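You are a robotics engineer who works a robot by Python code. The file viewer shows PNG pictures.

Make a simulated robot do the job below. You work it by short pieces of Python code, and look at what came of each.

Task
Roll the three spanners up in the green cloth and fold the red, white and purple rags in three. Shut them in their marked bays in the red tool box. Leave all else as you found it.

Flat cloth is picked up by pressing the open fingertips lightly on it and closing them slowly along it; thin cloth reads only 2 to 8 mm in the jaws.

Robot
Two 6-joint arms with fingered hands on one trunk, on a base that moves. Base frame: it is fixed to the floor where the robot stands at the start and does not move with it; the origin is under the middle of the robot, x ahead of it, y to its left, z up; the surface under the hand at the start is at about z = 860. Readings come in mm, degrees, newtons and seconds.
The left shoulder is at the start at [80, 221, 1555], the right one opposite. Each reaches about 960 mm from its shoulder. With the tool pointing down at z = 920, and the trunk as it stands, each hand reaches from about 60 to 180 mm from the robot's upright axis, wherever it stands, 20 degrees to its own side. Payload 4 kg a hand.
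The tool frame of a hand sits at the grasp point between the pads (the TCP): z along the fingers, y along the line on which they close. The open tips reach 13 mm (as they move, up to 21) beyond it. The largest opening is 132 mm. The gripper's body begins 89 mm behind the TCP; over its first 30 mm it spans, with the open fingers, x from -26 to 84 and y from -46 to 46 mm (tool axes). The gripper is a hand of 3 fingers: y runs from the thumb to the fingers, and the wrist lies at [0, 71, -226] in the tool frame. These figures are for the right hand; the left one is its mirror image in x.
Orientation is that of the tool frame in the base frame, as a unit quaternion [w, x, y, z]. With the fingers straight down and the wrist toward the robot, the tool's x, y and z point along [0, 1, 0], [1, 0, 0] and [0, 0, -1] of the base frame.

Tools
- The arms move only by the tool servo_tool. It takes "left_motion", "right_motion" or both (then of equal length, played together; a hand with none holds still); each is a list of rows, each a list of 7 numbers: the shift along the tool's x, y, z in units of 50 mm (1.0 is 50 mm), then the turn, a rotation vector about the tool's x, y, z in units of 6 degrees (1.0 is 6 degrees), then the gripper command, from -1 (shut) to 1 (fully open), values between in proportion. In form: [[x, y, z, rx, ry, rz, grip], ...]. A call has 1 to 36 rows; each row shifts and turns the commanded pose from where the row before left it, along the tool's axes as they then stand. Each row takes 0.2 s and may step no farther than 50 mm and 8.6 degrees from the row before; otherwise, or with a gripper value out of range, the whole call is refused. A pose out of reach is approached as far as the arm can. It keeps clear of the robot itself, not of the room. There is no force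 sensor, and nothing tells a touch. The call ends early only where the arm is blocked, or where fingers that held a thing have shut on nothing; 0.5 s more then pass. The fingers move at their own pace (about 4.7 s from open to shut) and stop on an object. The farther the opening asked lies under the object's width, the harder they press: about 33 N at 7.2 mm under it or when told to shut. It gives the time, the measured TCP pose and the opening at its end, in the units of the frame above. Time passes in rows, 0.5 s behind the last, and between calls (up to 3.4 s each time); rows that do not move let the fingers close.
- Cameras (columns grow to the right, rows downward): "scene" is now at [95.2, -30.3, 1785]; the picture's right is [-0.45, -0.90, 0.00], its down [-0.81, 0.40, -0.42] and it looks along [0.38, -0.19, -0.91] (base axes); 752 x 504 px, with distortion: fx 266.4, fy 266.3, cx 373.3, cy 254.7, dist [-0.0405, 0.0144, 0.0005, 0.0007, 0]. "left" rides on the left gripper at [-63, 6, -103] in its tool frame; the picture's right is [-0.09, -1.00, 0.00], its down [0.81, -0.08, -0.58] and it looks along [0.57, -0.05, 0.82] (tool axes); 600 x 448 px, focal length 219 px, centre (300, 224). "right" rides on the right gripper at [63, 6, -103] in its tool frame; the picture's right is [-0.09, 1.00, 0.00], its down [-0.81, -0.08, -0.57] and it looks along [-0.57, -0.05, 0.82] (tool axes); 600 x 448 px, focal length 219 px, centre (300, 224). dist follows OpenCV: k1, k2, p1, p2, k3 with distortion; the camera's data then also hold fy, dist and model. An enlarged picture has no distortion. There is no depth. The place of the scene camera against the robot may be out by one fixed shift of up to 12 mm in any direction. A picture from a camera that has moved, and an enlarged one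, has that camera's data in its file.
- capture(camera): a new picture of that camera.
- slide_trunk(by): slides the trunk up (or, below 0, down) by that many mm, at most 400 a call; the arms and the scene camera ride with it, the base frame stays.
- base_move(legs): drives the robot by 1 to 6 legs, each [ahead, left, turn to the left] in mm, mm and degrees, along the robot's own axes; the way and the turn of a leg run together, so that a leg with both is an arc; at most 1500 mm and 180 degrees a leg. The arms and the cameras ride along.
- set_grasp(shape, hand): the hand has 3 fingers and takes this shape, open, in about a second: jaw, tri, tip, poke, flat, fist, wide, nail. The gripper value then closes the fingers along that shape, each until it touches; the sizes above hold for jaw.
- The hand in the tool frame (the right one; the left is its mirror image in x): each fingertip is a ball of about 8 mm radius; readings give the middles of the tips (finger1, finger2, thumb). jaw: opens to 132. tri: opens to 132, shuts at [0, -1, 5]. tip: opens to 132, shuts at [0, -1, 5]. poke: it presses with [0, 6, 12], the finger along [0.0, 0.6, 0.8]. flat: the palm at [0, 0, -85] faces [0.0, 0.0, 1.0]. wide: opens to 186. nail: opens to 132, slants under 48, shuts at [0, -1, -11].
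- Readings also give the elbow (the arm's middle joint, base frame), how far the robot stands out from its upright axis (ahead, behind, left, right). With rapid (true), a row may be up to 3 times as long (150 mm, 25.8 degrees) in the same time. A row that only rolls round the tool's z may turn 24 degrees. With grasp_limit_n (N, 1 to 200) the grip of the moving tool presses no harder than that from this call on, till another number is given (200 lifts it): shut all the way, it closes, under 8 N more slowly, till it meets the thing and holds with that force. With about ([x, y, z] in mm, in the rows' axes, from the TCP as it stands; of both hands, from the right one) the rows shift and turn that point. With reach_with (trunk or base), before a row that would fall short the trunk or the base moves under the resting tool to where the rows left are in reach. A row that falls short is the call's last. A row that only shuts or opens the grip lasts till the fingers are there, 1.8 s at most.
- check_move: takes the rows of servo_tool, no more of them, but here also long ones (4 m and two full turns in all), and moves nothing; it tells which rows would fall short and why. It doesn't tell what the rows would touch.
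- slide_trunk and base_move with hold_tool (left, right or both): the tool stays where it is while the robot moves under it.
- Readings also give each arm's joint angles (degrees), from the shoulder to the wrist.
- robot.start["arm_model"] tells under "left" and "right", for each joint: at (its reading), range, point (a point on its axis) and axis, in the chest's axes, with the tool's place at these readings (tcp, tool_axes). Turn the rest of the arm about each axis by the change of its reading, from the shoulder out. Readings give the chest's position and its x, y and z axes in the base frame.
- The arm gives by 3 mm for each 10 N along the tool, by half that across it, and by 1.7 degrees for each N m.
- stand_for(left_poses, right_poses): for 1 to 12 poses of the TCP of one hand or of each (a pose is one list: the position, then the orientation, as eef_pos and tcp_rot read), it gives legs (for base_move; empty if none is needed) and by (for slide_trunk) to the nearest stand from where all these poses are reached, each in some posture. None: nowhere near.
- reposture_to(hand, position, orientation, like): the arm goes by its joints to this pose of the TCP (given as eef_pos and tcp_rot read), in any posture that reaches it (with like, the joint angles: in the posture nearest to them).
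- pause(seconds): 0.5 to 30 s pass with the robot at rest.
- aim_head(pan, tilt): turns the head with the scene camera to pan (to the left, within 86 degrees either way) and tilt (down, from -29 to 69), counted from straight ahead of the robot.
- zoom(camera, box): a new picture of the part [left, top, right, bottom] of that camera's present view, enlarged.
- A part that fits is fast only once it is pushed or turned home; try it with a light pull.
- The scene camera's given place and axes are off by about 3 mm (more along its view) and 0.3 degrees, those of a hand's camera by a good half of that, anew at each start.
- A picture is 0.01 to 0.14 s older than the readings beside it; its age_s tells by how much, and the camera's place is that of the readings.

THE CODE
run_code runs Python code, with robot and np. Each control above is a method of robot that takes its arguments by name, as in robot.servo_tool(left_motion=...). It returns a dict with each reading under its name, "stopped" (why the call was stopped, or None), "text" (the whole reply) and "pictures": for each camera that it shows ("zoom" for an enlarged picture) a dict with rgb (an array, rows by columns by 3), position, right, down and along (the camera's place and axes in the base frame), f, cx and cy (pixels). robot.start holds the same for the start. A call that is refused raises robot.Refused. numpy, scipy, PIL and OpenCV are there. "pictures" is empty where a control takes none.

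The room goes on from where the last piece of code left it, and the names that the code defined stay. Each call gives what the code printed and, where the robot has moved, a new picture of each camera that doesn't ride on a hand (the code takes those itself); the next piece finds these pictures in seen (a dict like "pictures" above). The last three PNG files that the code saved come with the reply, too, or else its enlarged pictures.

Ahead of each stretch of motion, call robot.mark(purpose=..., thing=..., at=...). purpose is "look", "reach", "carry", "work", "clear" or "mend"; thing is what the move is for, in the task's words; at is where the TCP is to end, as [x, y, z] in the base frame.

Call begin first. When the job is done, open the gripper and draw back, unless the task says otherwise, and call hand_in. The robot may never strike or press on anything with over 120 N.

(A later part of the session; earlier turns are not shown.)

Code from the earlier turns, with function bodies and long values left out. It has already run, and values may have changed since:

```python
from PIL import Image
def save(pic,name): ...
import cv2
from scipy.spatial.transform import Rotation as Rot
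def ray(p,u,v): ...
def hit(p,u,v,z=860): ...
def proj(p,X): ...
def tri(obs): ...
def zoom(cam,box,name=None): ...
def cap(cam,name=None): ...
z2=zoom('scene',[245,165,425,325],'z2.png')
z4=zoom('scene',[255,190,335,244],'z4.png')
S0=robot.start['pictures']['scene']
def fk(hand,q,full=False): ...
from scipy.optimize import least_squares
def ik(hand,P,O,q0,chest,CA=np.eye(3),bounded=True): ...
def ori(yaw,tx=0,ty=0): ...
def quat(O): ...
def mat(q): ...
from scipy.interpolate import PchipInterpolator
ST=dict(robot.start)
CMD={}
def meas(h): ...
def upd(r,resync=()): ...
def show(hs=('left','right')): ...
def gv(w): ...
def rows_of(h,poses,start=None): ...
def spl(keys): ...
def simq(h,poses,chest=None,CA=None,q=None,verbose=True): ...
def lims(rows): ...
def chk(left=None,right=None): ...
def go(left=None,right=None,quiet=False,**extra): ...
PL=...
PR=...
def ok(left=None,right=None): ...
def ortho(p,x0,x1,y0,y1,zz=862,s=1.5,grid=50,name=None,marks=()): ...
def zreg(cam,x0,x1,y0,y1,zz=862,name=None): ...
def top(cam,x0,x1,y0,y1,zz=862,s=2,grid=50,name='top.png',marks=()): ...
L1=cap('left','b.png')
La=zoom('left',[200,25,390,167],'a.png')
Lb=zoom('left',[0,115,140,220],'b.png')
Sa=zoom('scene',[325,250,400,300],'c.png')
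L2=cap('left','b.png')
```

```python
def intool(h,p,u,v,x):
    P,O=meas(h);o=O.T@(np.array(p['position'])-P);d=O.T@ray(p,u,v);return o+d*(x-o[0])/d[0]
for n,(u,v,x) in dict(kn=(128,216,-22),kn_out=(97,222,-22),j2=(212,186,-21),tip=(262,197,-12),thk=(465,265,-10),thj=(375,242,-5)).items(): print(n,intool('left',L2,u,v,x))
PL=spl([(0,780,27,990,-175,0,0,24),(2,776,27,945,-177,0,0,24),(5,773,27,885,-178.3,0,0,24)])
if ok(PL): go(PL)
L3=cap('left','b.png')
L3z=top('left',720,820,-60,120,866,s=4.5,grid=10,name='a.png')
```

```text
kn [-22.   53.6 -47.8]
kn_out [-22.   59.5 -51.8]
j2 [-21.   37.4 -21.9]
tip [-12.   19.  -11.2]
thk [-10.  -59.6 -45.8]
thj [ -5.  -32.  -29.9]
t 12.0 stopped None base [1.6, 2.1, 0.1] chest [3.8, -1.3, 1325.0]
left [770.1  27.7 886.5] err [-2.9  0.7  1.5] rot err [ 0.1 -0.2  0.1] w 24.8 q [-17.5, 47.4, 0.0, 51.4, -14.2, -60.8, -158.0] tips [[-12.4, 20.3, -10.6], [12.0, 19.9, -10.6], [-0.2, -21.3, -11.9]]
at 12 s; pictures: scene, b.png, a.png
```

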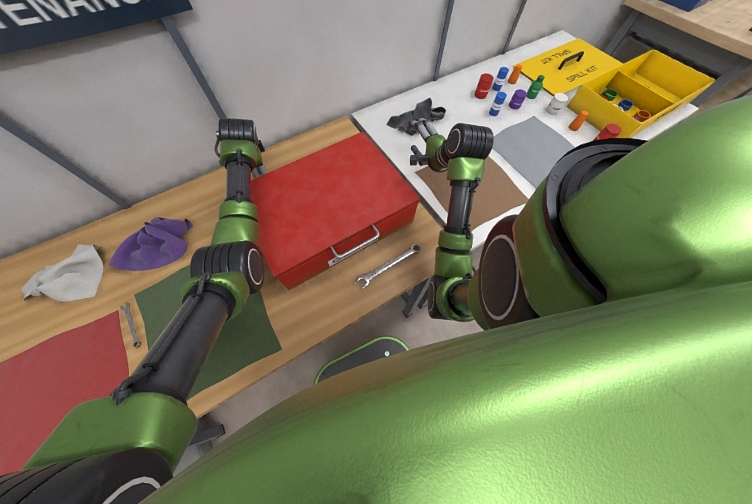

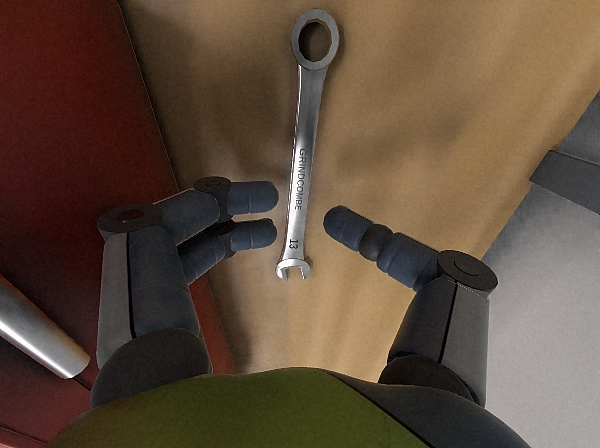

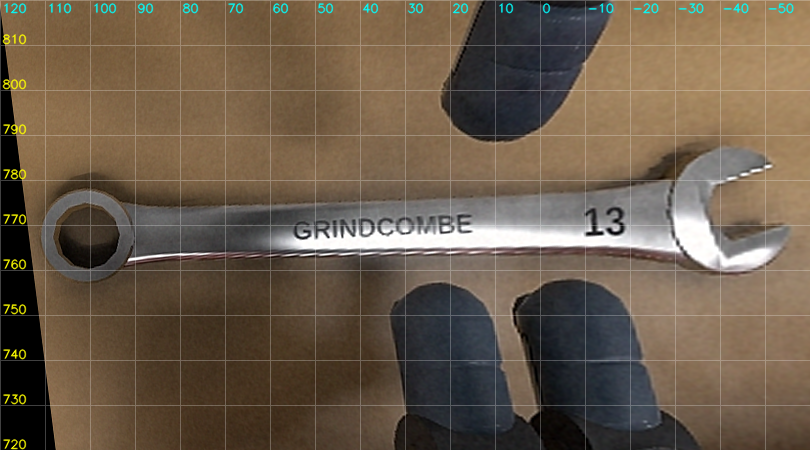

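```python
def sync(*hs):
    for h in hs: CMD[h]=meas(h)
sync('left','right')
O=ori(-178.3)
go([([769.5,27,868],O,24),([769.3,27,858],O,24),([769.3,27,854],O,24)])
```

```text
t 13.1 stopped None base [1.6, 2.1, 0.1] chest [2.8, -1.3, 1325.2]
left [769.9  26.5 857.8] err [ 0.6 -0.5  3.8] rot err [ 0.  -0.5 -0.1] w 25.1 q [-17.6, 47.3, 0.0, 46.5, -15.1, -55.8, -156.4] tips [[-12.4, 20.3, -10.6], [12.0, 19.9, -10.6], [0.1, -20.3, -13.6]]
at 13 s; pictures: scene
```

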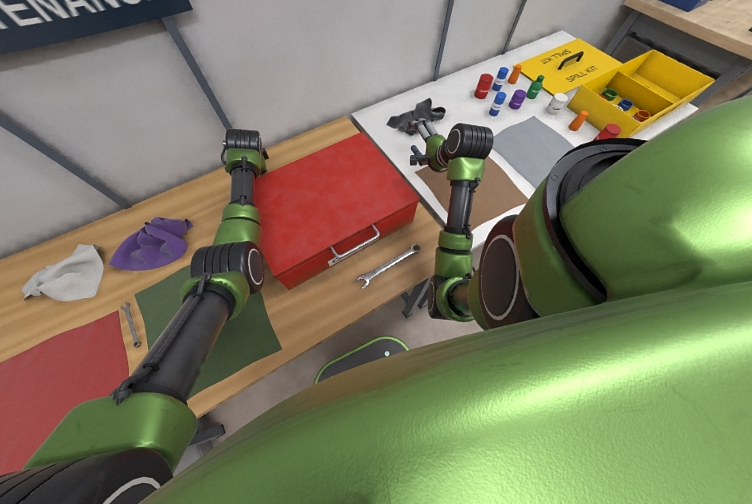

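```python
go([([769.3,27,856],O,0),([769.3,27,856],O,0),([769.3,27,856],O,0)],grasp_limit_n=5)
cap('left','a.png')
if ST['left_grip_width']>8 and ST['left_grip_width']<17:
    robot.mark(purpose='carry',thing='spanner 13',at=[770,27,900])
    go([([769.3,27,856+8*i],O,0) for i in range(1,5)])
    cap('left','b.png')
```

```text
t 14.2 stopped None base [1.6, 2.1, 0.1] chest [3.2, -1.4, 1325.0]
left [769.7  26.5 858. ] err [ 0.4 -0.5  2. ] rot err [-0.2 -0.   0. ] w 9.1 q [-17.5, 47.6, 0.0, 46.2, -14.7, -56.1, -156.6] tips [[-12.0, 11.5, -10.7], [11.3, 10.7, -10.7], [0.1, -14.1, -13.6]]
STOPPED t: 15.6
left_eef_pos: [769.2, 26.9, 887.3]
left_tcp_rot: [0.002, 0.718, -0.697, -0.001]
left_grip_width: 0.0
left_shape: nail
left_fingertips: [[-11.8, 4.8, -10.8], [12.1, 5.0, -11.5], [-0.1, -7.2, -12.1]]
left_joint angles: [-17.5, 47.5, 0.0, 51.3, -13.8, -61.2, -158.1]
left_elbow: [368.0, 130.0, 1100.0]
right_eef_pos: [597.7, -414.2, 1011.6]
right_tcp_rot: [0.415, 0.572, 0.572, 0.418]
right_grip_width: 49.1
right_shape: jaw
right_fingertips: [[11.9, 32.7, 5.5], [-11.8, 32.6, 5.2], [-0.1, -33.7, 3.7]]
right_joint angles: [31.0, 7.9, 0.0, 122.2, 16.5, -101.4, -23.8]
right_elbow: [156.0, -267.0, 959.0]
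left joints allow a turn about the tool's z of: [10.0, -40.0]
trunk travel left (down, up): [-578.0, 262.0]
robot x, y, heading: [1.6, 2.1, 0.1]
stands out: [840.0, 290.0, 310.0, 470.0]
chest position: [3.9, -1.3, 1325.0]
chest axes: [[1.0, 0.0, -0.003], [0.0, 1.0, 0.001], [0.003, -0.001, 1.0]]
head pan, tilt: [-26.5, 64.9]
stopped in row 4 (left hand): the held thing left the tool; the commanded pose is now the measured one
t 15.6 stopped stopped in row 4 (left hand): the held thing left the tool; the commanded pose is now the measured one base [1.6, 2.1, 0.1] chest [3.9, -1.3, 1325.0]
left [769.2  26.9 887.3] err [-0.1 -0.1 -0.7] rot err [-0.1  0.2  0. ] w 0.0 q [-17.5, 47.5, 0.0, 51.3, -13.8, -61.2, -158.1] tips [[-11.8, 4.8, -10.8], [12.1, 5.0, -11.5], [-0.1, -7.2, -12.1]]
at 16 s; pictures: scene, a.png, b.png
```

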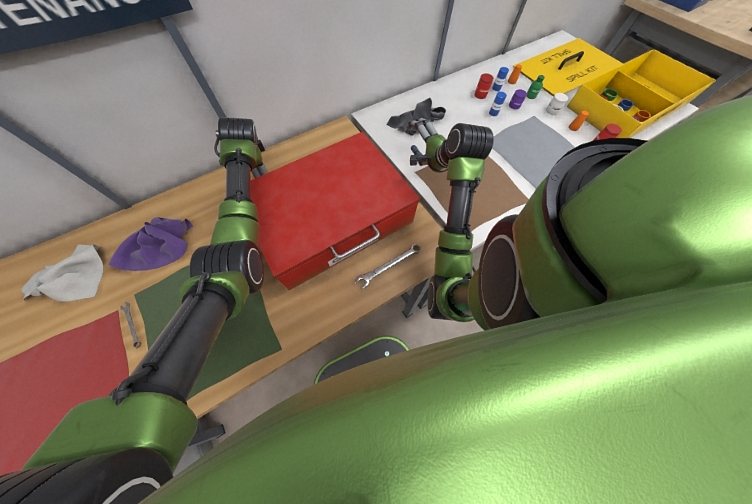

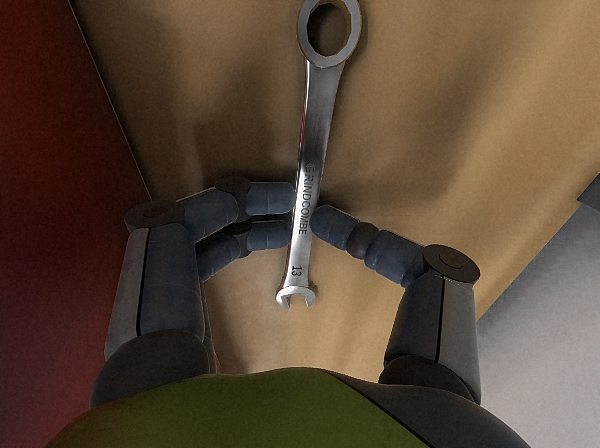

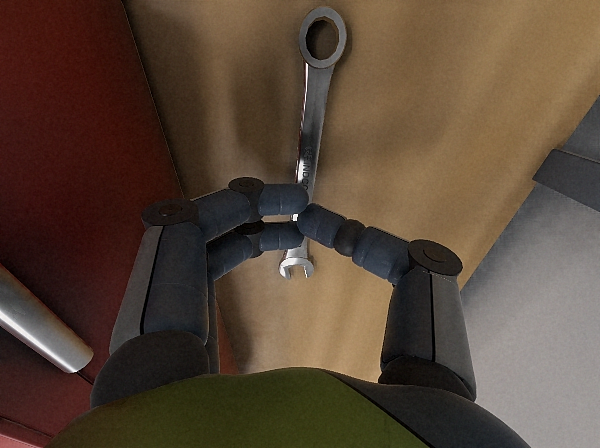

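```python
im=Image.open('a.png').crop((220,150,400,290)).resize((900,700),Image.BICUBIC);im.save('c.png')
Lz=zoom('left',[220,150,400,285],'a.png')
L4z=top('left',720,820,-60,120,864,s=4.5,grid=10,name='b.png')
```

```text
at 16 s; pictures: c.png, a.png, b.png
```

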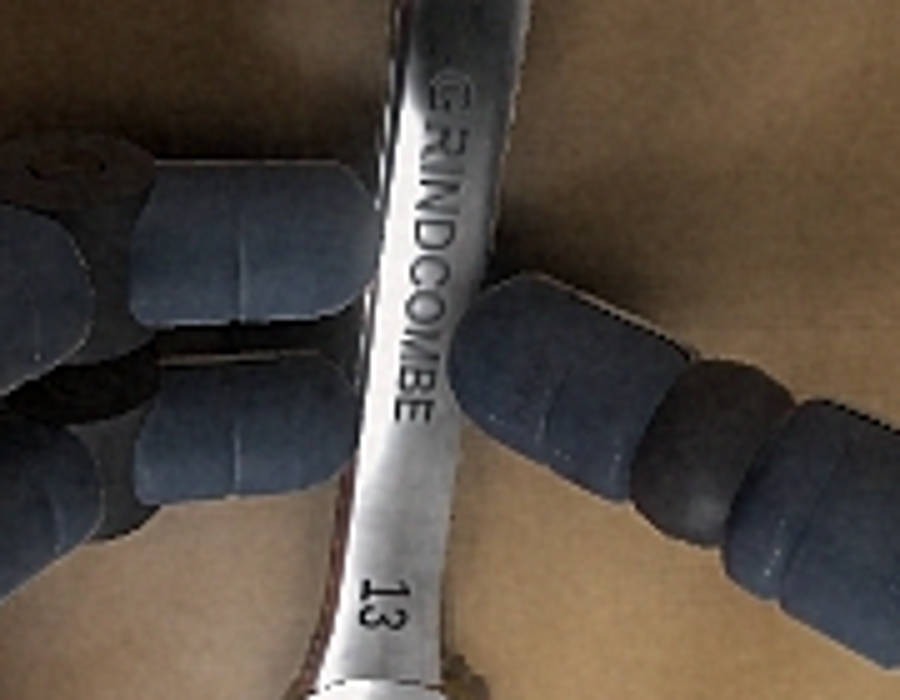

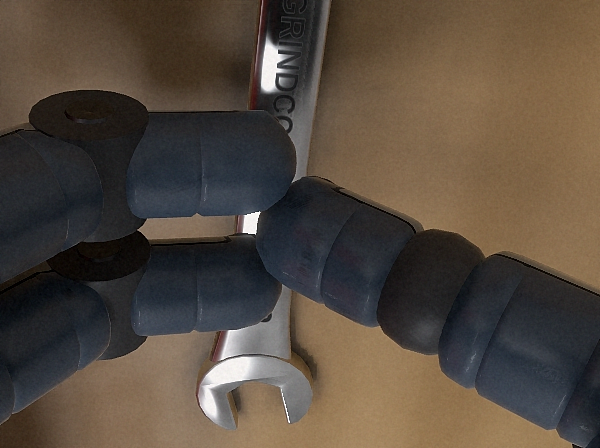

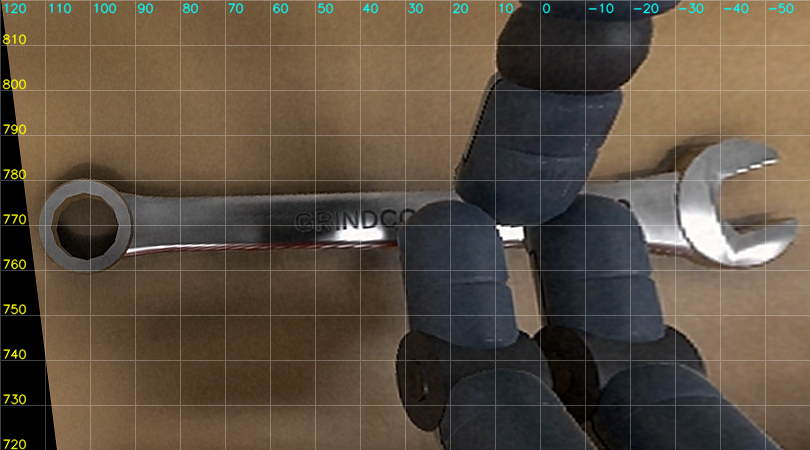

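```python
zoom('right',[190,150,400,260],'a.png')
zoom('scene',[400,105,450,155],'b.png')
O_=ori(-178.3);Pc=np.array([769.7,26.5,858])+O_@[-63,6,-103]
pf=dict(position=Pc,right=L3['right'],down=L3['down'],along=L3['along'],f=219,cx=300,cy=224)
print(L3['position']-np.array([770.1,27.7,886.5]),Pc-[769.7,26.5,858])
for zz in (864,868,872): print(zz,proj(pf,[[769.3,101,zz],[771,27,zz],[765,27,zz],[777,27,zz],[774,-38,zz]]).round(0).tolist())
```

```text
[ -7.9  61.9 102.8] [ -7.9  62.8 103. ]
864 [[326.0, 31.0], [302.0, 216.0], [291.0, 215.0], [313.0, 217.0], [294.0, 294.0]]
868 [[327.0, 29.0], [302.0, 220.0], [291.0, 219.0], [314.0, 221.0], [294.0, 299.0]]
872 [[328.0, 27.0], [302.0, 225.0], [290.0, 224.0], [314.0, 226.0], [294.0, 304.0]]
at 16 s; pictures: a.png, b.png
```

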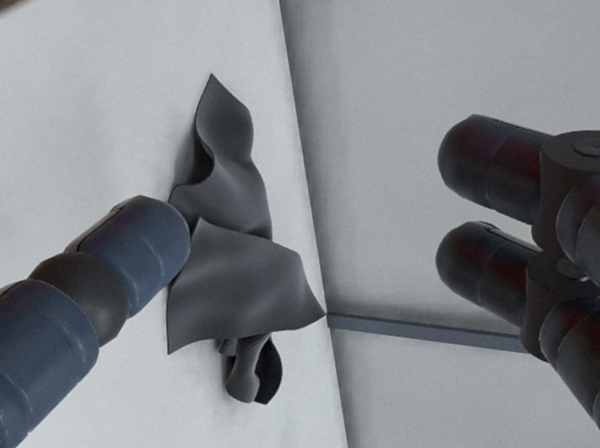

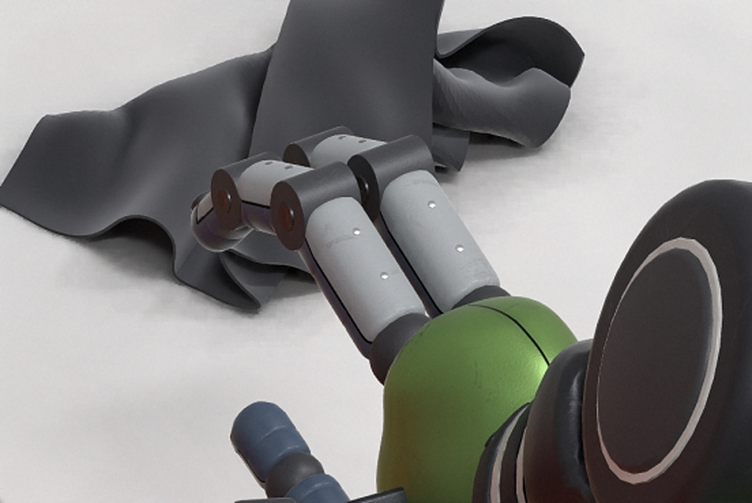

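```python
sync('left')
robot.mark(purpose='mend',thing='spanner 13',at=[771,27,858])
O=ori(-178.3)
go([([771,27,884],O,23),([771,27,880],O,23),([771,27,876],O,23),([771,27,870],O,23),([771,27,864],O,23),([771,27,861],O,23)],grasp_limit_n=200)
go([([771,27,858.5],O,23)])
zoom('left',[220,150,400,285],'a.png');
```

```text
t 17.4 stopped None base [1.6, 2.1, 0.1] chest [3.9, -1.3, 1325.0]
left [770.6  27.3 861. ] err [-0.4  0.3  0. ] rot err [-0.1  0.2  0. ] w 22.8 q [-17.4, 47.9, 0.0, 46.3, -14.5, -56.7, -156.9] tips [[-11.7, 19.9, -10.7], [11.8, 20.0, -10.9], [0.1, -20.0, -12.3]]
t 17.9 stopped None base [1.6, 2.1, 0.1] chest [3.9, -1.3, 1325.0]
left [771.1  27.  859.2] err [0.1 0.  0.7] rot err [-0.1  0.2  0. ] w 22.8 q [-17.5, 48.1, 0.0, 45.7, -14.6, -56.3, -156.7] tips [[-11.7, 19.9, -10.7], [11.8, 20.0, -10.9], [0.1, -20.0, -12.3]]
at 18 s; pictures: scene, a.png
```

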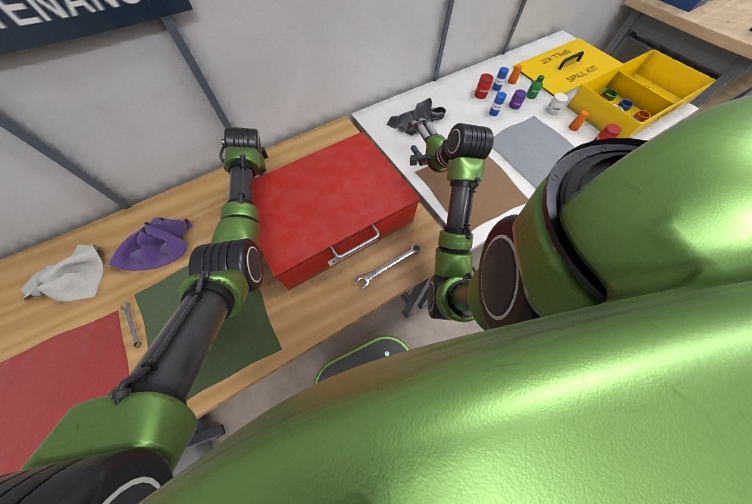

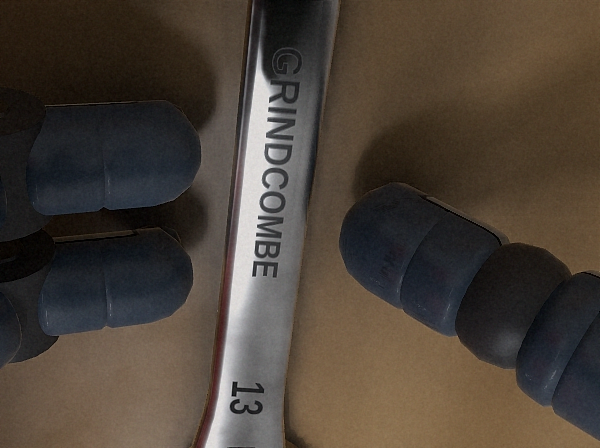

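```python
go([([771,27,856.5],O,23),([771,27,856.5],O,0),([771,27,856.5],O,0)],grasp_limit_n=5)
zoom('left',[220,150,400,285],'a.png');
```

```text
t 19.4 stopped None base [1.6, 2.1, 0.1] chest [3.2, -1.4, 1325.0]
left [771.2  26.7 858.4] err [ 0.2 -0.3  1.9] rot err [-0.2 -0.   0. ] w 7.7 q [-17.5, 48.0, 0.0, 45.6, -14.7, -55.9, -156.6] tips [[-12.4, 11.0, -10.9], [12.9, 12.0, -10.6], [-0.3, -11.9, -13.3]]
at 19 s; pictures: scene, a.png
```

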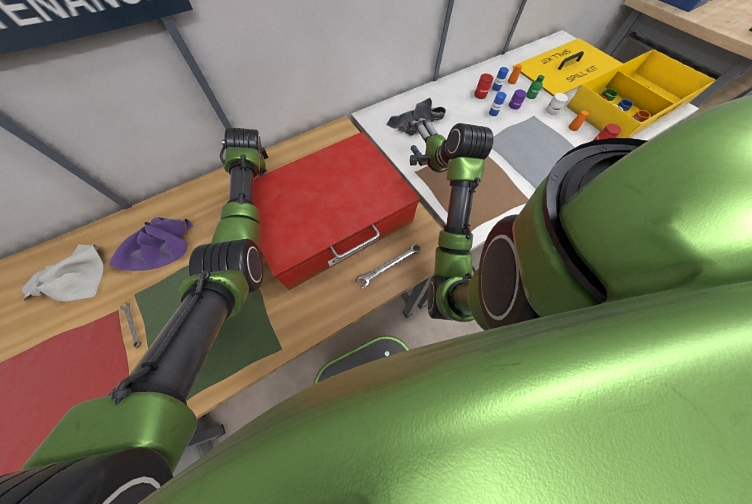

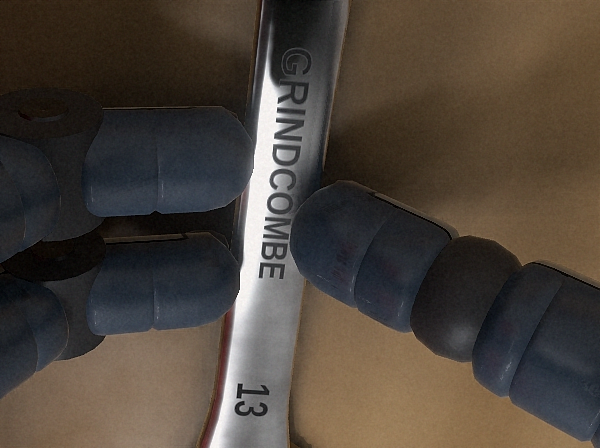

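```python
go([([771,27,860],O,0),([771,27,865],O,0),([771,27,871],O,0)])
zoom('left',[220,150,400,285],'a.png');cap('left','b.png');
```

```text
t 20.6 stopped None base [1.6, 2.1, 0.1] chest [4.1, -1.3, 1325.0]
left [771.   27.  870.8] err [ 0.   0.  -0.2] rot err [-0.1  0.1  0. ] w 4.8 q [-17.5, 47.7, 0.0, 48.2, -14.3, -58.2, -157.3] tips [[-11.5, 10.3, -10.9], [11.7, 10.6, -11.0], [-0.2, -11.5, -11.7]]
at 21 s; pictures: scene, a.png, b.png
```

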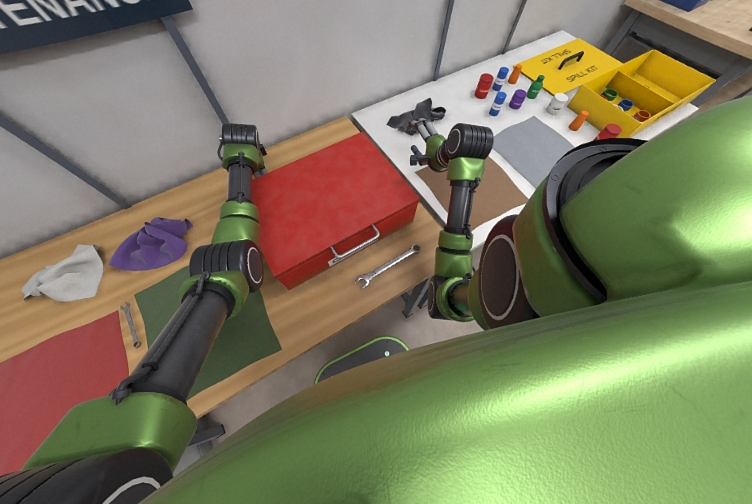

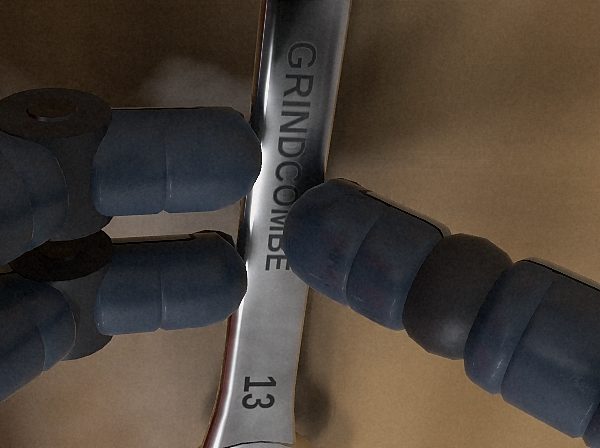

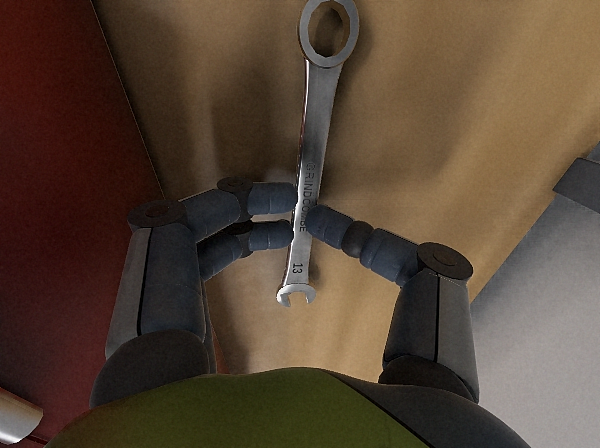

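```python
A2=top('scene',200,900,80,880,s=1.2,name='a.png')
zoom('scene',[95,200,215,290],'b.png')
PL=spl([(0,771,27,871,-178.3,0,0,0),(2,771,35,884,-178,0,0,0),(7,768,170,886,-168,0,0,0),(10,725,218,886,-158,0,0,0),(16,560,222,886,-155,0,0,0)])
simq('left',PL,verbose=False);print(ok(PL))
```

```text
left max err 0.0 max dq 7 qmin [ -17.3   10.7    0.    47.4  -18.1  -85.6 -161. ] qmax [  -2.9   48.7    0.   111.   -12.3  -58.5 -154.9]
True
at 21 s; pictures: scene, a.png, b.png
```

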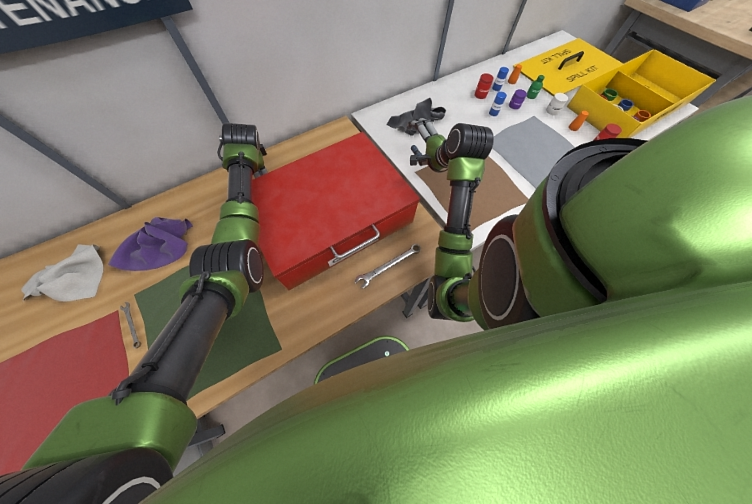

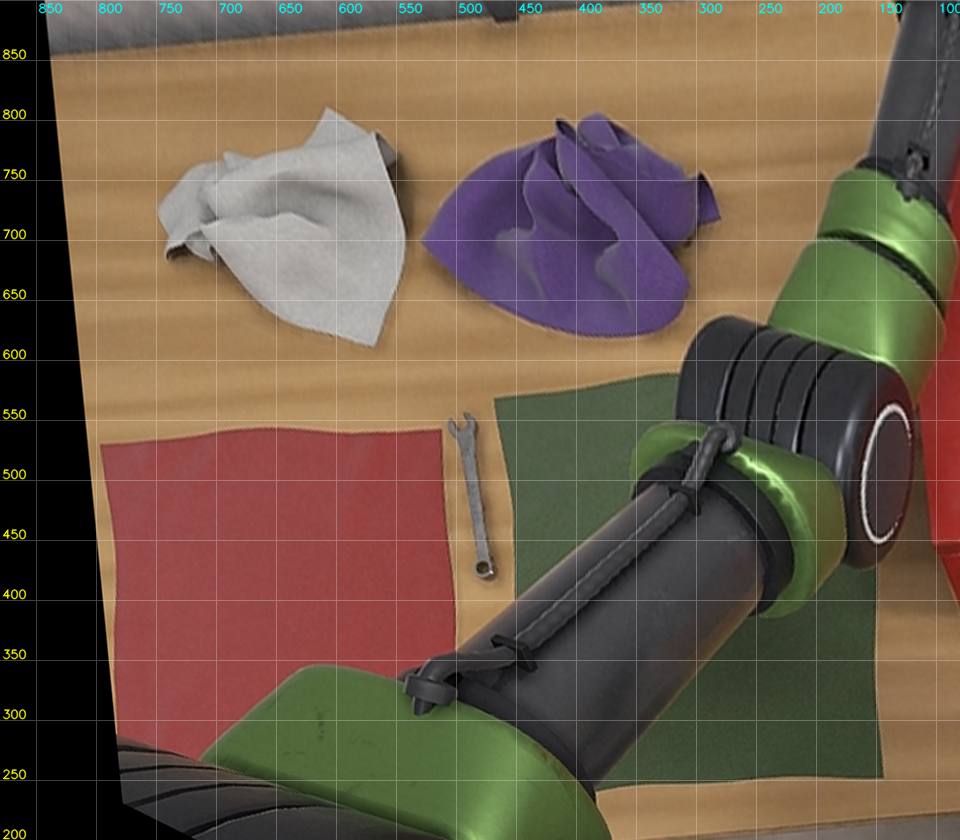

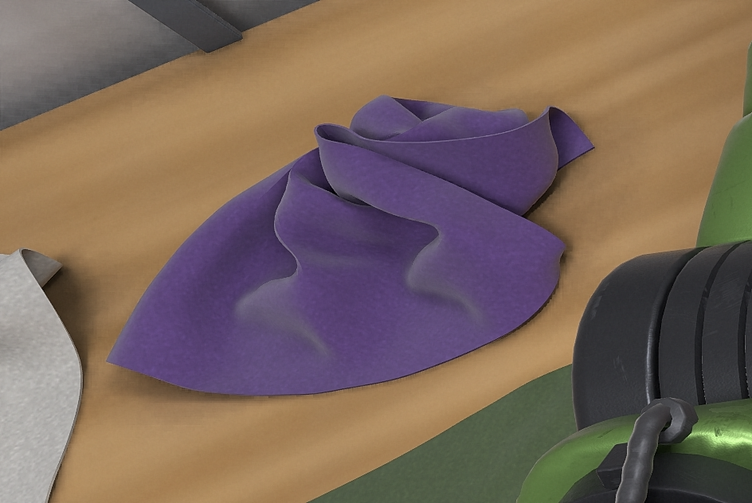

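```python
robot.mark(purpose='carry',thing='spanner 13',at=[530,222,886])
PL=spl([(0,771,27,871,-178.3,0,0,0),(2,771,35,884,-178,0,0,0),(7,768,145,890,-165,0,0,0),(10,722,198,890,-146,0,0,0),(13,640,218,890,-146,0,0,0),(18,530,222,886,-152,0,0,0)])
if ok(PL): go(PL)
cap('left','a.png');print(ST['left_elbow'])
```

```text
t 25.5 stopped None base [1.6, 2.1, 0.1] chest [2.8, -0.6, 1325.0]
left [529.9 221.6 886.1] err [-0.1 -0.4  0.1] rot err [-0.1 -0.1  0.2] w 3.9 q [-4.7, 6.3, 0.0, 116.9, -20.4, -87.9, -152.9] tips [[-12.2, 10.0, -10.0], [12.0, 10.3, -10.1], [-0.2, -11.5, -11.7]]
[159.1, 214.0, 957.0]
at 26 s; pictures: scene, a.png
```

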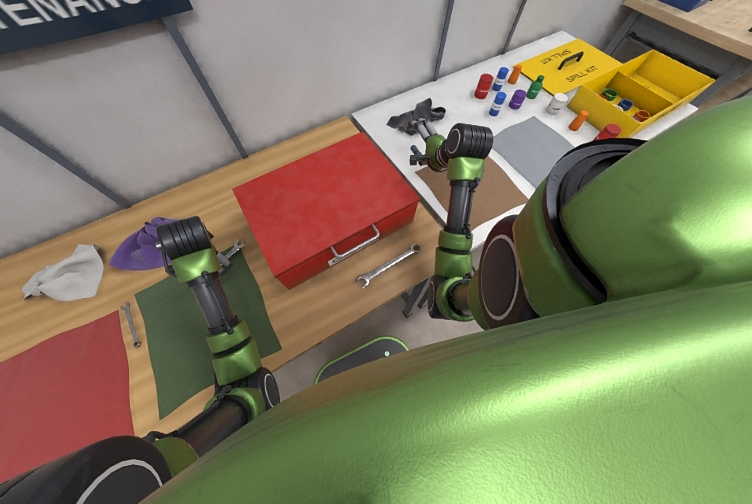

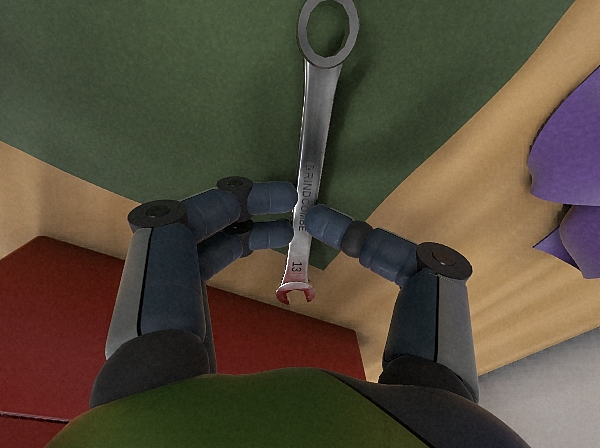

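```python
Sb=zoom('scene',[320,215,430,295],'b.png')
Sb_all=zreg('scene',380,740,-340,120,975)
robot.mark(purpose='reach',thing='lid handle of the red tool box',at=[372,-130,970])
upd(robot.slide_trunk(by=258,hold_tool='left'));sync('right');show()
print(ST['text'][-300:])
Sc=zoom('scene',[325,245,425,315],'c.png')
```

```text
t 29.9 stopped None base [1.6, 2.1, 0.1] chest [3.2, -0.7, 1583.0]
left [530.5 221.5 885.4] err [ 0.5 -0.5 -0.6] rot err [-0.1 -0.1 -0. ] w 3.9 q [-4.7, 2.9, 0.0, 76.8, -28.0, -47.7, -134.0] tips [[-12.2, 10.0, -10.0], [12.0, 10.3, -10.1], [-0.2, -11.5, -11.7]]
right [ 598.1 -413.3 1269.4] err [0. 0. 0.] rot err [0. 0. 0.] w 49.1 q [30.9, 7.9, 0.0, 122.0, 16.4, -101.2, -23.7] tips [[11.9, 32.7, 5.5], [-11.8, 32.6, 5.2], [-0.1, -33.7, 3.7]]
right_elbow: [156.0, -267.0, 1217.0]
trunk travel left (down, up): [-836.0, 4.0]
robot x, y, heading: [1.6, 2.1, 0.1]
stands out: [620.0, 290.0, 300.0, 470.0]
chest position: [3.2, -0.7, 1583.0]
chest axes: [[1.0, 0.0, -0.002], [0.0, 1.0, 0.0005], [0.002, -0.0005, 1.0]]
head pan, tilt: [-26.5, 64.9]
at 30 s; pictures: scene, b.png, c.png
```

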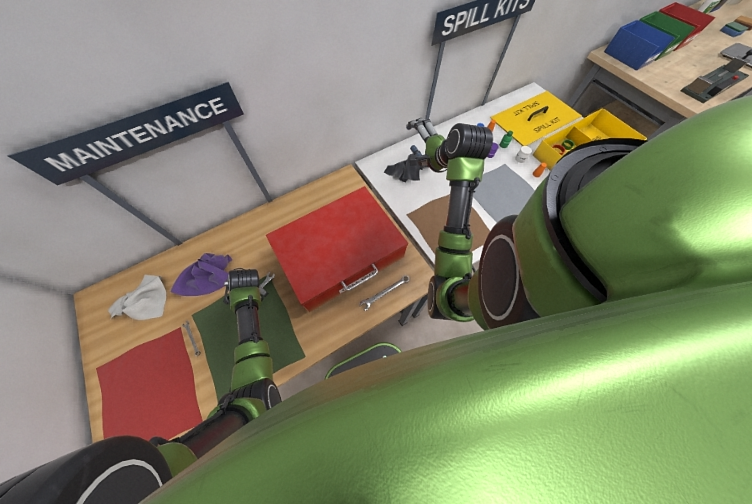

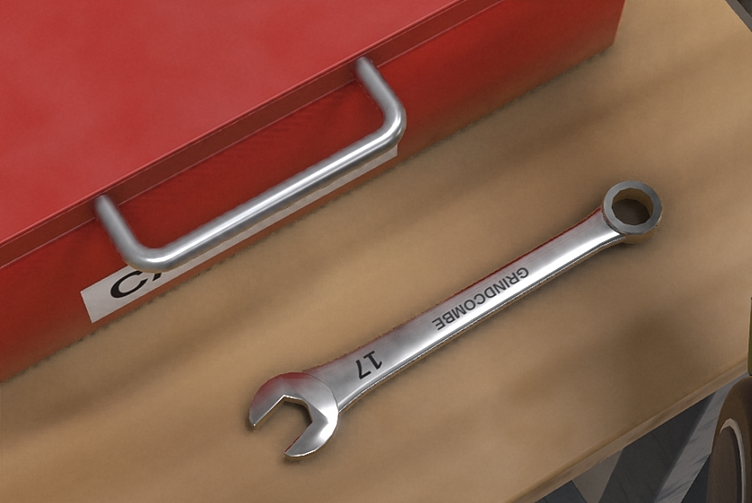

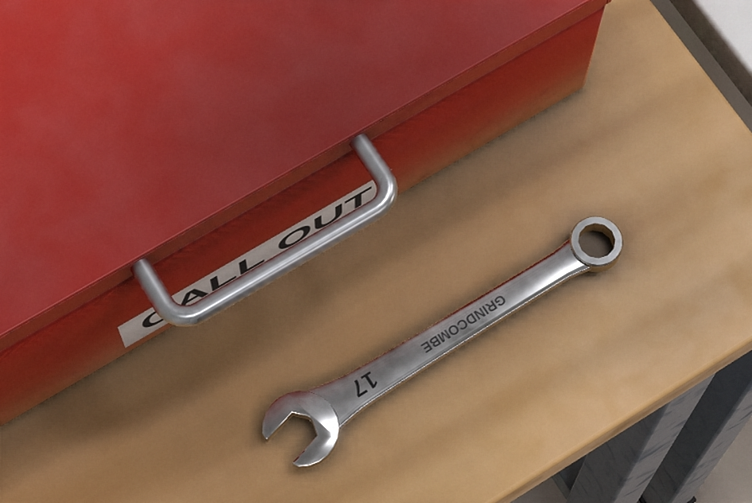

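```python
print('hinge +y end',tri([(La,139,181),(L2,160,103)]))
print('hinge -y end',tri([(La,146,324),(L3,78,361)]))
print('hinge2 +y end',hit(L2,219,341,975))
print('bar L',tri([(Lb,110,93),(Sa,215,378),(Sb,143,267),(Sc,176,320)]))
print('bar R',tri([(Lb,278,376),(Sa,529,200),(Sb,403,130),(Sc,396,193)]))
print('root L',hit(Sb,103,203,970),'root R',hit(Sb,363,65,970))
print('17 ring',tri([(Sb,632,208),(Sc,597,241)]),hit(Sb,632,208,871),'jaw',hit(Sb,292,404,868))
ortho(Sb,290,420,-330,-50,970,3,10,'a.png');ortho(Sb,290,380,-330,-80,866,3.5,10,'b.png');ortho(Sb_all,370,750,-350,130,977,2,50,'c.png');
```

```text
hinge +y end (array([691.6,  59.4, 956.1]), [0.13018263196372545, 0.13018263196369384])
hinge -y end (array([697. ,  -0.6, 954.7]), [0.0012381785290319215, 0.0012381785291254422])
hinge2 +y end [ 723.6 -162.   975. ]
bar L (array([367.6, -71.7, 970.6]), [0.09538547943946034, 0.7283998137978887, 0.4351533433151289, 0.9384952608258929])
bar R (array([ 377.4, -189.1,  970.5]), [0.20106710312212822, 0.8936178376784755, 1.0909567492676522, 2.0697482384843])
root L [399.8 -68.8 970. ] root R [ 410.7 -187.9  970. ]
17 ring (array([ 343.5, -292.5,  866.5]), [0.1023662866653028, 0.10236628666515955]) [ 341.8 -290.8  871. ] jaw [ 326.4 -111.4  868. ]
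at 30 s; pictures: a.png, b.png, c.png
```

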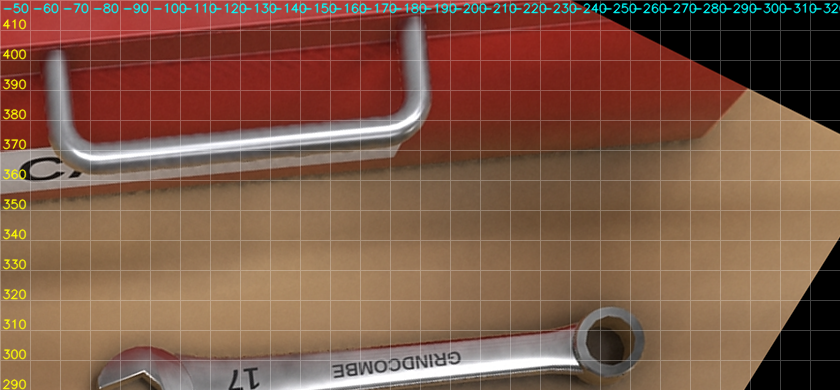

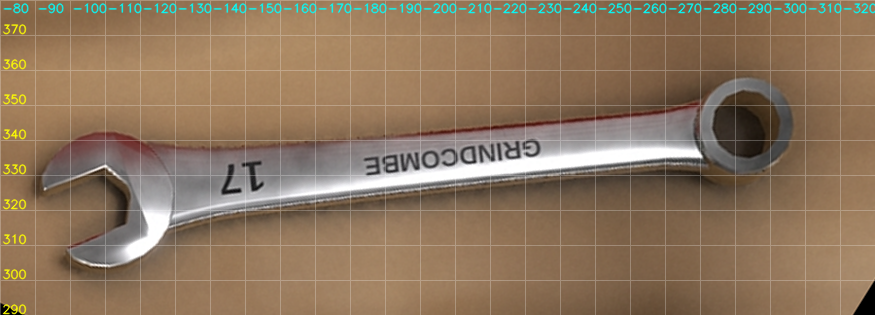

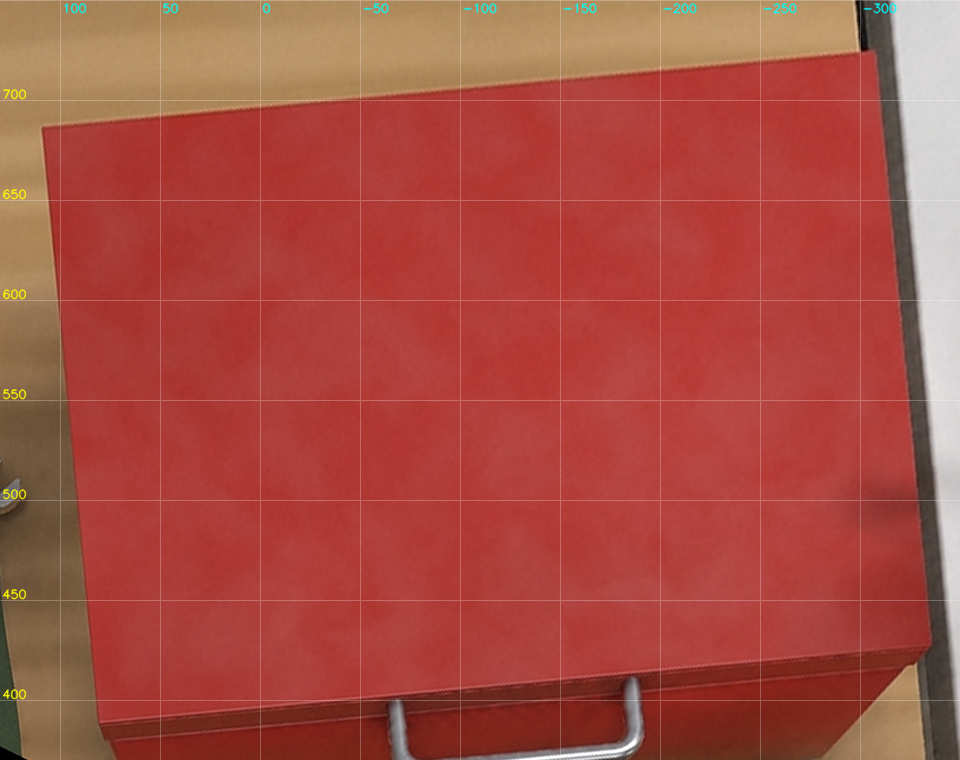

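```python
Sd=zoom('scene',[150,280,450,480],'a.png')
print('base front',hit(S0,365,347,250),hit(S0,365,347,100))
print('foot',hit(S0,244,424,0),hit(S0,190,446,0), 'right leg', hit(S0,403,324,0))
HA=np.radians(5.2);EX=np.array([np.cos(HA),np.sin(HA),0]);EY=np.array([-np.sin(HA),np.cos(HA),0]);EZ=np.array([0,0,1.])
BAR=np.array([372.8,-130,970.5]);H0=np.array([691.6,59.4,955.5]);HC=H0+EY*((BAR-H0)@EY)
print(HC,(BAR-HC)@EX)
def bar(a): return HC+Rot.from_rotvec(EY*np.radians(a)).apply(BAR-HC)
def lidpose(a,tx,w,yaw=-174.8,zo=-7):
    O=ori(yaw,tx);return (bar(a)-O@[0,0,zo],O,w)
def CAof(hd): return Rot.from_euler('z',hd,degrees=True).as_matrix().T
ps=[lidpose(a,np.interp(a,[0,50,110],[28,20,8]),0) for a in range(0,115,10)]
q=simq('right',ps,chest=[-20,268,1583],CA=CAof(5),q=[30,0,0,90,-60,-40,-100])
print('17');simq('right',[([333,-197,858],ori(-175),0)],chest=[-20,268,1583],CA=CAof(5),q=[30,0,0,90,-60,-40,-100])
simq('right',[([333,-197,858],ori(5),0),([500,305,870],ori(5),0)],chest=[-20,268,1583],CA=CAof(5),q=[30,0,0,90,0,-100,0]);
```

```text
base front [251.9 -59.2 250. ] [267.2 -62.  100. ]
foot [201.6 752.3   0. ] [ 230.8 1058.3    0. ] right leg [ 296.3 -351.8    0. ]
[706.1 -99.7 955.5] -334.65375696823094
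1 [ 376.1 -129.7  964.3] [  61.3  -19.9    0.   101.4 -110.7   60.5  -87.3] e0 dq101
2 [ 383.6 -129.  1022.1] [  58.8  -20.6    0.   112.5 -118.1   62.7  -74.5] e0 dq13
3 [ 400.9 -127.4 1077.7] [  54.5  -18.5    0.   120.9 -125.7   65.3  -61.3] e0 dq13
4 [ 427.7 -125.  1129.4] [  49.1  -13.6    0.   126.5 -133.6   69.   -48.4] e0 dq13
5 [ 462.9 -121.8 1175.6] [  43.4   -6.1    0.   128.6 -140.9   73.8  -37.2] e0 dq11
6 [ 505.7 -117.9 1214.9] [  37.8    2.9    0.   127.1 -147.1   78.6  -28.8] e0 dq9
7 [ 554.5 -113.5 1246.2] [  32.8   12.5    0.   122.  -152.3   82.3  -23.1] e0 dq10
8 [ 608.  -108.6 1268.4] [  28.5   21.5    0.   113.6 -156.5   83.5  -19.9] e0 dq9
9 [ 664.6 -103.4 1280.9] [  24.9   30.     0.   102.6 -159.7   82.   -18.4] e0 dq11
10 [ 722.5  -98.2 1283.3] [  22.1   38.2    0.    88.8 -162.2   77.9  -18. ] e0 dq14
11 [ 779.9  -93.  1275.6] [  19.8   46.8    0.    71.6 -163.9   71.1  -18.6] e0 dq17
12 [ 835.1  -87.9 1257.9] [  18.    57.8    0.    47.4 -164.5   59.9  -20.4] e0 dq24
17
1 [ 333 -197  858] [  59.    -6.1    0.    81.4 -140.2   59.1  -75.2] e0 dq99
1 [ 333 -197  858] [  41.9    8.7    0.    64.4  -26.3 -103.7  -41.1] e0 dq41
2 [500 305 870] [-22.4  42.5   0.   12.1  14.2 -89.6  17.7] e14 dq64
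at 30 s; pictures: a.png
```

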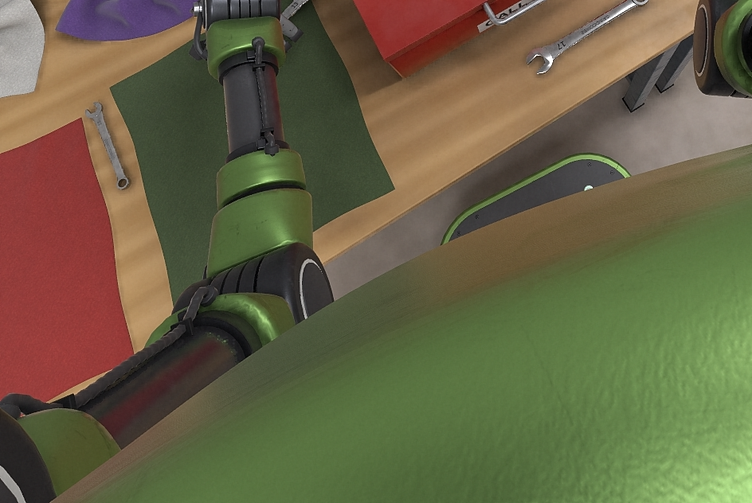

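```python
def ypt(O,yaw_hint=180):
    a=Rot.from_matrix(O)
    def f(x): return Rot.from_matrix(ori(*x)@O.T).as_rotvec()
    return least_squares(f,[yaw_hint,0,0]).x
def fkw(h,q):
    CA=np.array(ST['chest axes']);p,o=fk(h,q);return CA.T@p+np.array(ST['chest position']),CA.T@o
def ikw(h,P,O,q0): return ik(h,P,O,q0,ST['chest position'],np.array(ST['chest axes']))
def ease(n,a=.5):
    s=np.arange(1,n+1)/n;return (1-a)*s+a*(3*s*s-2*s**3)
def jpath(h,P,O,w,qg,n,via=None,start=None,q0=None):
    """orientation by joint blend, position by a smooth curve"""
    P0,O0_=start if start is not None else CMD[h]
    qa,_=ikw(h,P0,O0_,ST[h+'_joint angles'] if q0 is None else q0);qb,e=ikw(h,P,O,qg)
    if e>1: print('goal err',e,qb)
    pts=[P0]+[np.array(v,float) for v in (via or [])]+[np.array(P,float)]
    d=np.r_[0,np.cumsum([np.linalg.norm(b-a)+1e-6 for a,b in zip(pts,pts[1:])])];f=PchipInterpolator(d/d[-1],np.array(pts),axis=0)
    ss=np.linspace(0,1,101);Os=[fkw(h,qa+(qb-qa)*s)[1] for s in ss]
    an=np.r_[0,np.cumsum([Rot.from_matrix(a.T@b).magnitude()+1e-9 for a,b in zip(Os,Os[1:])])]
    out=[(f(s),fkw(h,qa+(qb-qa)*np.interp((i+1)/n,an/an[-1],ss))[1],w) for i,s in enumerate(ease(n))]
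    out[-1]=(np.array(P,float),O,w)
    return out
def lidpose(a,w,zo=-7,yo=0,yaw=None):
    O=ori(np.interp(a,[0,60,110],[185.2,183,181]) if yaw is None else yaw,np.interp(a,[0,50,110],[26,20,8]),np.interp(a,[0,50,100],[0,3,9]))
    return (bar(a)-O@[0,yo,zo],O,w)
ARC=[lidpose(a,0) for a in np.arange(0,111,5)]
simq('right',ARC,q=[-30,-20,0,90,-80,-30,-100])
g=lidpose(0,22,yo=-3);pre=g[0]-g[1][:,2]*50
PR=jpath('right',pre,g[1],22,[-30,-20,0,90,-80,-30,-100],24,via=[[480,-250,1160]])
simq('right',PR);print(ok(None,PR))
```

```text
1 [ 375.9 -129.7  964.2] [ -29.4  -32.6    0.   110.1  -59.7  -25.6 -112.5] e0 dq20
2 [ 378.4 -129.5  993.3] [ -29.2  -33.3    0.   115.8  -50.8  -29.  -122.6] e0 dq10
3 [ 383.4 -129.1 1022. ] [ -28.7  -33.1    0.   120.9  -43.4  -32.8 -131.3] e0 dq9
4 [ 390.9 -128.5 1050.2] [ -28.   -32.1    0.   125.3  -37.1  -37.2 -138.9] e0 dq8
5 [ 400.8 -127.6 1077.6] [ -27.   -30.2    0.   129.2  -32.   -42.1 -145.6] e0 dq7
6 [ 413.1 -126.6 1104.1] [ -25.9  -27.3    0.   132.2  -27.8  -47.4 -151.3] e0 dq6
7 [ 427.6 -125.3 1129.3] [ -24.7  -23.6    0.   134.4  -24.4  -52.9 -156.1] e0 dq6
8 [ 444.3 -123.8 1153.2] [ -23.5  -19.     0.   135.7  -21.8  -58.5 -160.2] e0 dq6
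9 [ 462.9 -122.2 1175.6] [ -22.4  -13.9    0.   136.1  -19.9  -64.  -163.5] e0 dq5
10 [ 483.5 -120.3 1196.2] [ -21.3   -8.5    0.   135.4  -18.4  -68.9 -166.2] e0 dq5
11 [ 505.7 -118.3 1214.9] [ -20.3   -2.9    0.   133.8  -17.3  -73.1 -168.4] e0 dq6
12 [ 529.5 -116.3 1231.6] [ -19.5    2.9    0.   131.1  -16.7  -77.  -170.2] e0 dq6
13 [ 554.6 -114.  1246.2] [ -18.7    8.5    0.   127.5  -16.3  -79.9 -171.6] e0 dq6
14 [ 580.8 -111.7 1258.5] [ -18.1   13.8    0.   123.1  -16.1  -81.7 -172.6] e0 dq5
15 [ 608.1 -109.3 1268.4] [ -17.5   18.8    0.   118.   -16.2  -82.5 -173. ] e1 dq5
16 [ 636.1 -106.9 1275.9] [ -17.    23.5    0.   112.2  -16.4  -82.5 -173. ] e2 dq6
17 [ 664.6 -104.3 1280.9] [ -16.6   28.1    0.   105.8  -16.6  -81.7 -173. ] e3 dq6
18 [ 693.5 -101.8 1283.4] [ -16.1   32.5    0.    98.8  -16.7  -80.2 -173. ] e2 dq7
19 [ 722.5  -99.2 1283.4] [ -15.6   36.8    0.    91.1  -16.8  -78.  -173. ] e1 dq8
20 [ 751.4  -96.7 1280.8] [ -15.2   41.2    0.    82.7  -17.   -75.  -172.6] e0 dq8
21 [ 779.9  -94.1 1275.7] [ -14.9   45.9    0.    73.1  -17.6  -71.3 -171.6] e0 dq10
22 [ 807.9  -91.6 1268. ] [ -14.5   51.     0.    62.1  -17.9  -66.7 -170.1] e0 dq11
23 [ 835.1  -89.1 1258. ] [ -14.1   57.3    0.    48.3  -18.6  -60.4 -167.8] e0 dq14
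1 [ 592.8 -404.6 1265.2] [ 30.2   7.2   0.  122.1  13.7 -99.8 -31. ] e0 dq7
2 [ 586.3 -394.2 1259.9] [ 29.5   5.8   0.  123.2  11.3 -98.6 -38.2] e0 dq7
3 [ 578.8 -382.4 1253.7] [ 28.7   4.2   0.  124.4   8.9 -97.1 -45.3] e0 dq7
4 [ 570.4 -369.4 1246.6] [ 27.7   2.3   0.  125.8   6.6 -95.3 -52.1] e0 dq7
5 [ 561.1 -355.4 1238.4] [ 26.4   0.3   0.  127.2   4.4 -93.2 -58.7] e0 dq7
6 [ 551.  -340.7 1229.4] [ 25.   -2.    0.  128.5   2.3 -90.7 -65.1] e0 dq6
7 [ 540.2 -325.4 1219.5] [ 23.4  -4.4   0.  129.9   0.3 -87.9 -71.2] e0 dq6
8 [ 528.9 -309.9 1208.7] [ 21.5  -7.1   0.  131.   -1.7 -84.7 -77. ] e0 dq6
9 [ 517.  -294.4 1197.3] [ 19.4  -9.8   0.  132.1  -3.7 -81.2 -82.5] e0 dq6
10 [ 504.7 -278.9 1185.1] [ 17.1 -12.6   0.  132.9  -5.6 -77.4 -87.7] e0 dq5
11 [ 492.2 -263.9 1172.5] [ 14.6 -15.5   0.  133.5  -7.6 -73.4 -92.5] e0 dq5
12 [ 479.4 -249.3 1159.4] [ 11.8 -18.4   0.  133.9  -9.7 -69.2 -96.9] e0 dq4
13 [ 466.5 -235.3 1145.8] [   8.8  -21.2    0.   134.   -12.   -64.9 -100.9] e0 dq4
14 [ 453.6 -221.7 1131.8] [   5.4  -23.9    0.   133.7  -14.6  -60.6 -104.3] e0 dq4
15 [ 440.9 -208.7 1117.5] [   1.8  -26.4    0.   133.2  -17.6  -56.3 -107.1] e0 dq4
16 [ 428.4 -196.4 1103.1] [  -2.   -28.7    0.   132.3  -21.   -52.2 -109.3] e0 dq4
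17 [ 416.2 -185.  1088.8] [  -6.1  -30.8    0.   131.2  -24.8  -48.4 -110.8] e0 dq4
18 [ 404.5 -174.4 1074.7] [ -10.4  -32.5    0.   129.9  -29.2  -45.  -111.8] e0 dq4
19 [ 393.4 -164.8 1061.1] [ -14.7  -34.     0.   128.3  -33.9  -42.1 -112.2] e0 dq5
20 [ 383.  -156.1 1048.2] [ -19.   -35.2    0.   126.7  -38.7  -39.6 -112.4] e0 dq5
21 [ 373.5 -148.5 1036.3] [ -23.2  -36.1    0.   124.9  -43.6  -37.4 -112.6] e0 dq5
22 [ 365.  -141.9 1025.4] [ -27.2  -36.8    0.   123.2  -48.2  -35.6 -113.1] e0 dq5
23 [ 357.5 -136.4 1015.8] [ -30.7  -37.4    0.   121.5  -52.4  -33.7 -114.2] e0 dq4
24 [ 351.3 -132.  1007.8] [ -33.7  -37.8    0.   120.   -55.9  -31.7 -116. ] e0 dq4
True
at 30 s; pictures: scene
```

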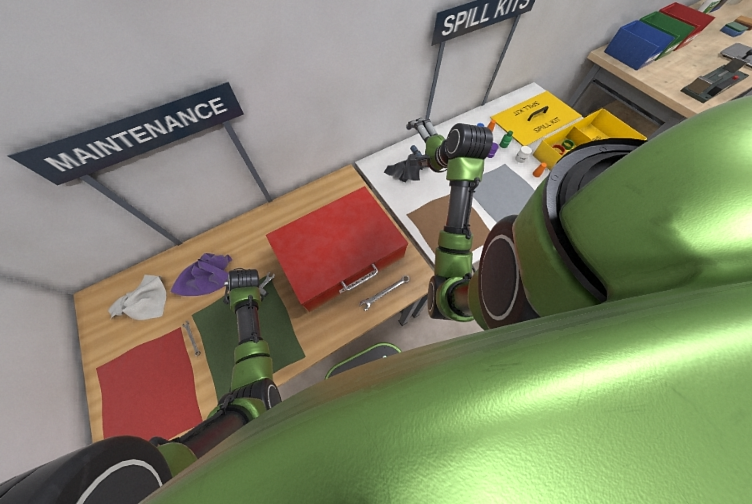

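```python
def lidpose(a,w,zo=-7,yo=0):
    O=ori(np.interp(a,[0,25,65,110],[185.2,184,175,175]),np.interp(a,[0,50,110],[26,20,8]),np.interp(a,[0,50,100],[0,0,3]))
    return (bar(a)-O@[0,yo,zo],O,w)
simq('right',[lidpose(a,0) for a in np.arange(0,111,5)],q=[-30,-20,0,90,-80,-30,-100],verbose=False)
robot.mark(purpose='reach',thing='lid handle of the red tool box',at=[376,-130,964])
go(None,PR,grasp_limit_n=200)
R2=cap('right','a.png');R2z=zoom('right',[200,90,400,290],'b.png')
print(proj(R2z,[BAR+EY*s for s in(-50,0,50)]))
```

```text
right max err 0.0 max dq 20 qmin [ -29.4  -33.3    0.    49.   -59.7  -83.7 -166. ] qmax [ -13.1   57.1    0.   136.1  -17.3  -25.6 -112.5]
t 36.2 stopped None base [1.6, 2.1, 0.1] chest [1.7, -0.3, 1583.0]
right [ 350.3 -133.4 1007.9] err [-1.  -1.4  0.1] rot err [ 0.1 -0.1 -0. ] w 22.7 q [-34.3, -38.5, 0.0, 120.3, -57.3, -31.9, -114.4] tips [[12.2, 18.8, 5.3], [-12.1, 19.1, 4.8], [0.4, -20.1, 4.6]]
[[264.8  29.4]
 [285.5 205.8]
 [299.9 327.9]]
at 36 s; pictures: scene, a.png, b.png
```

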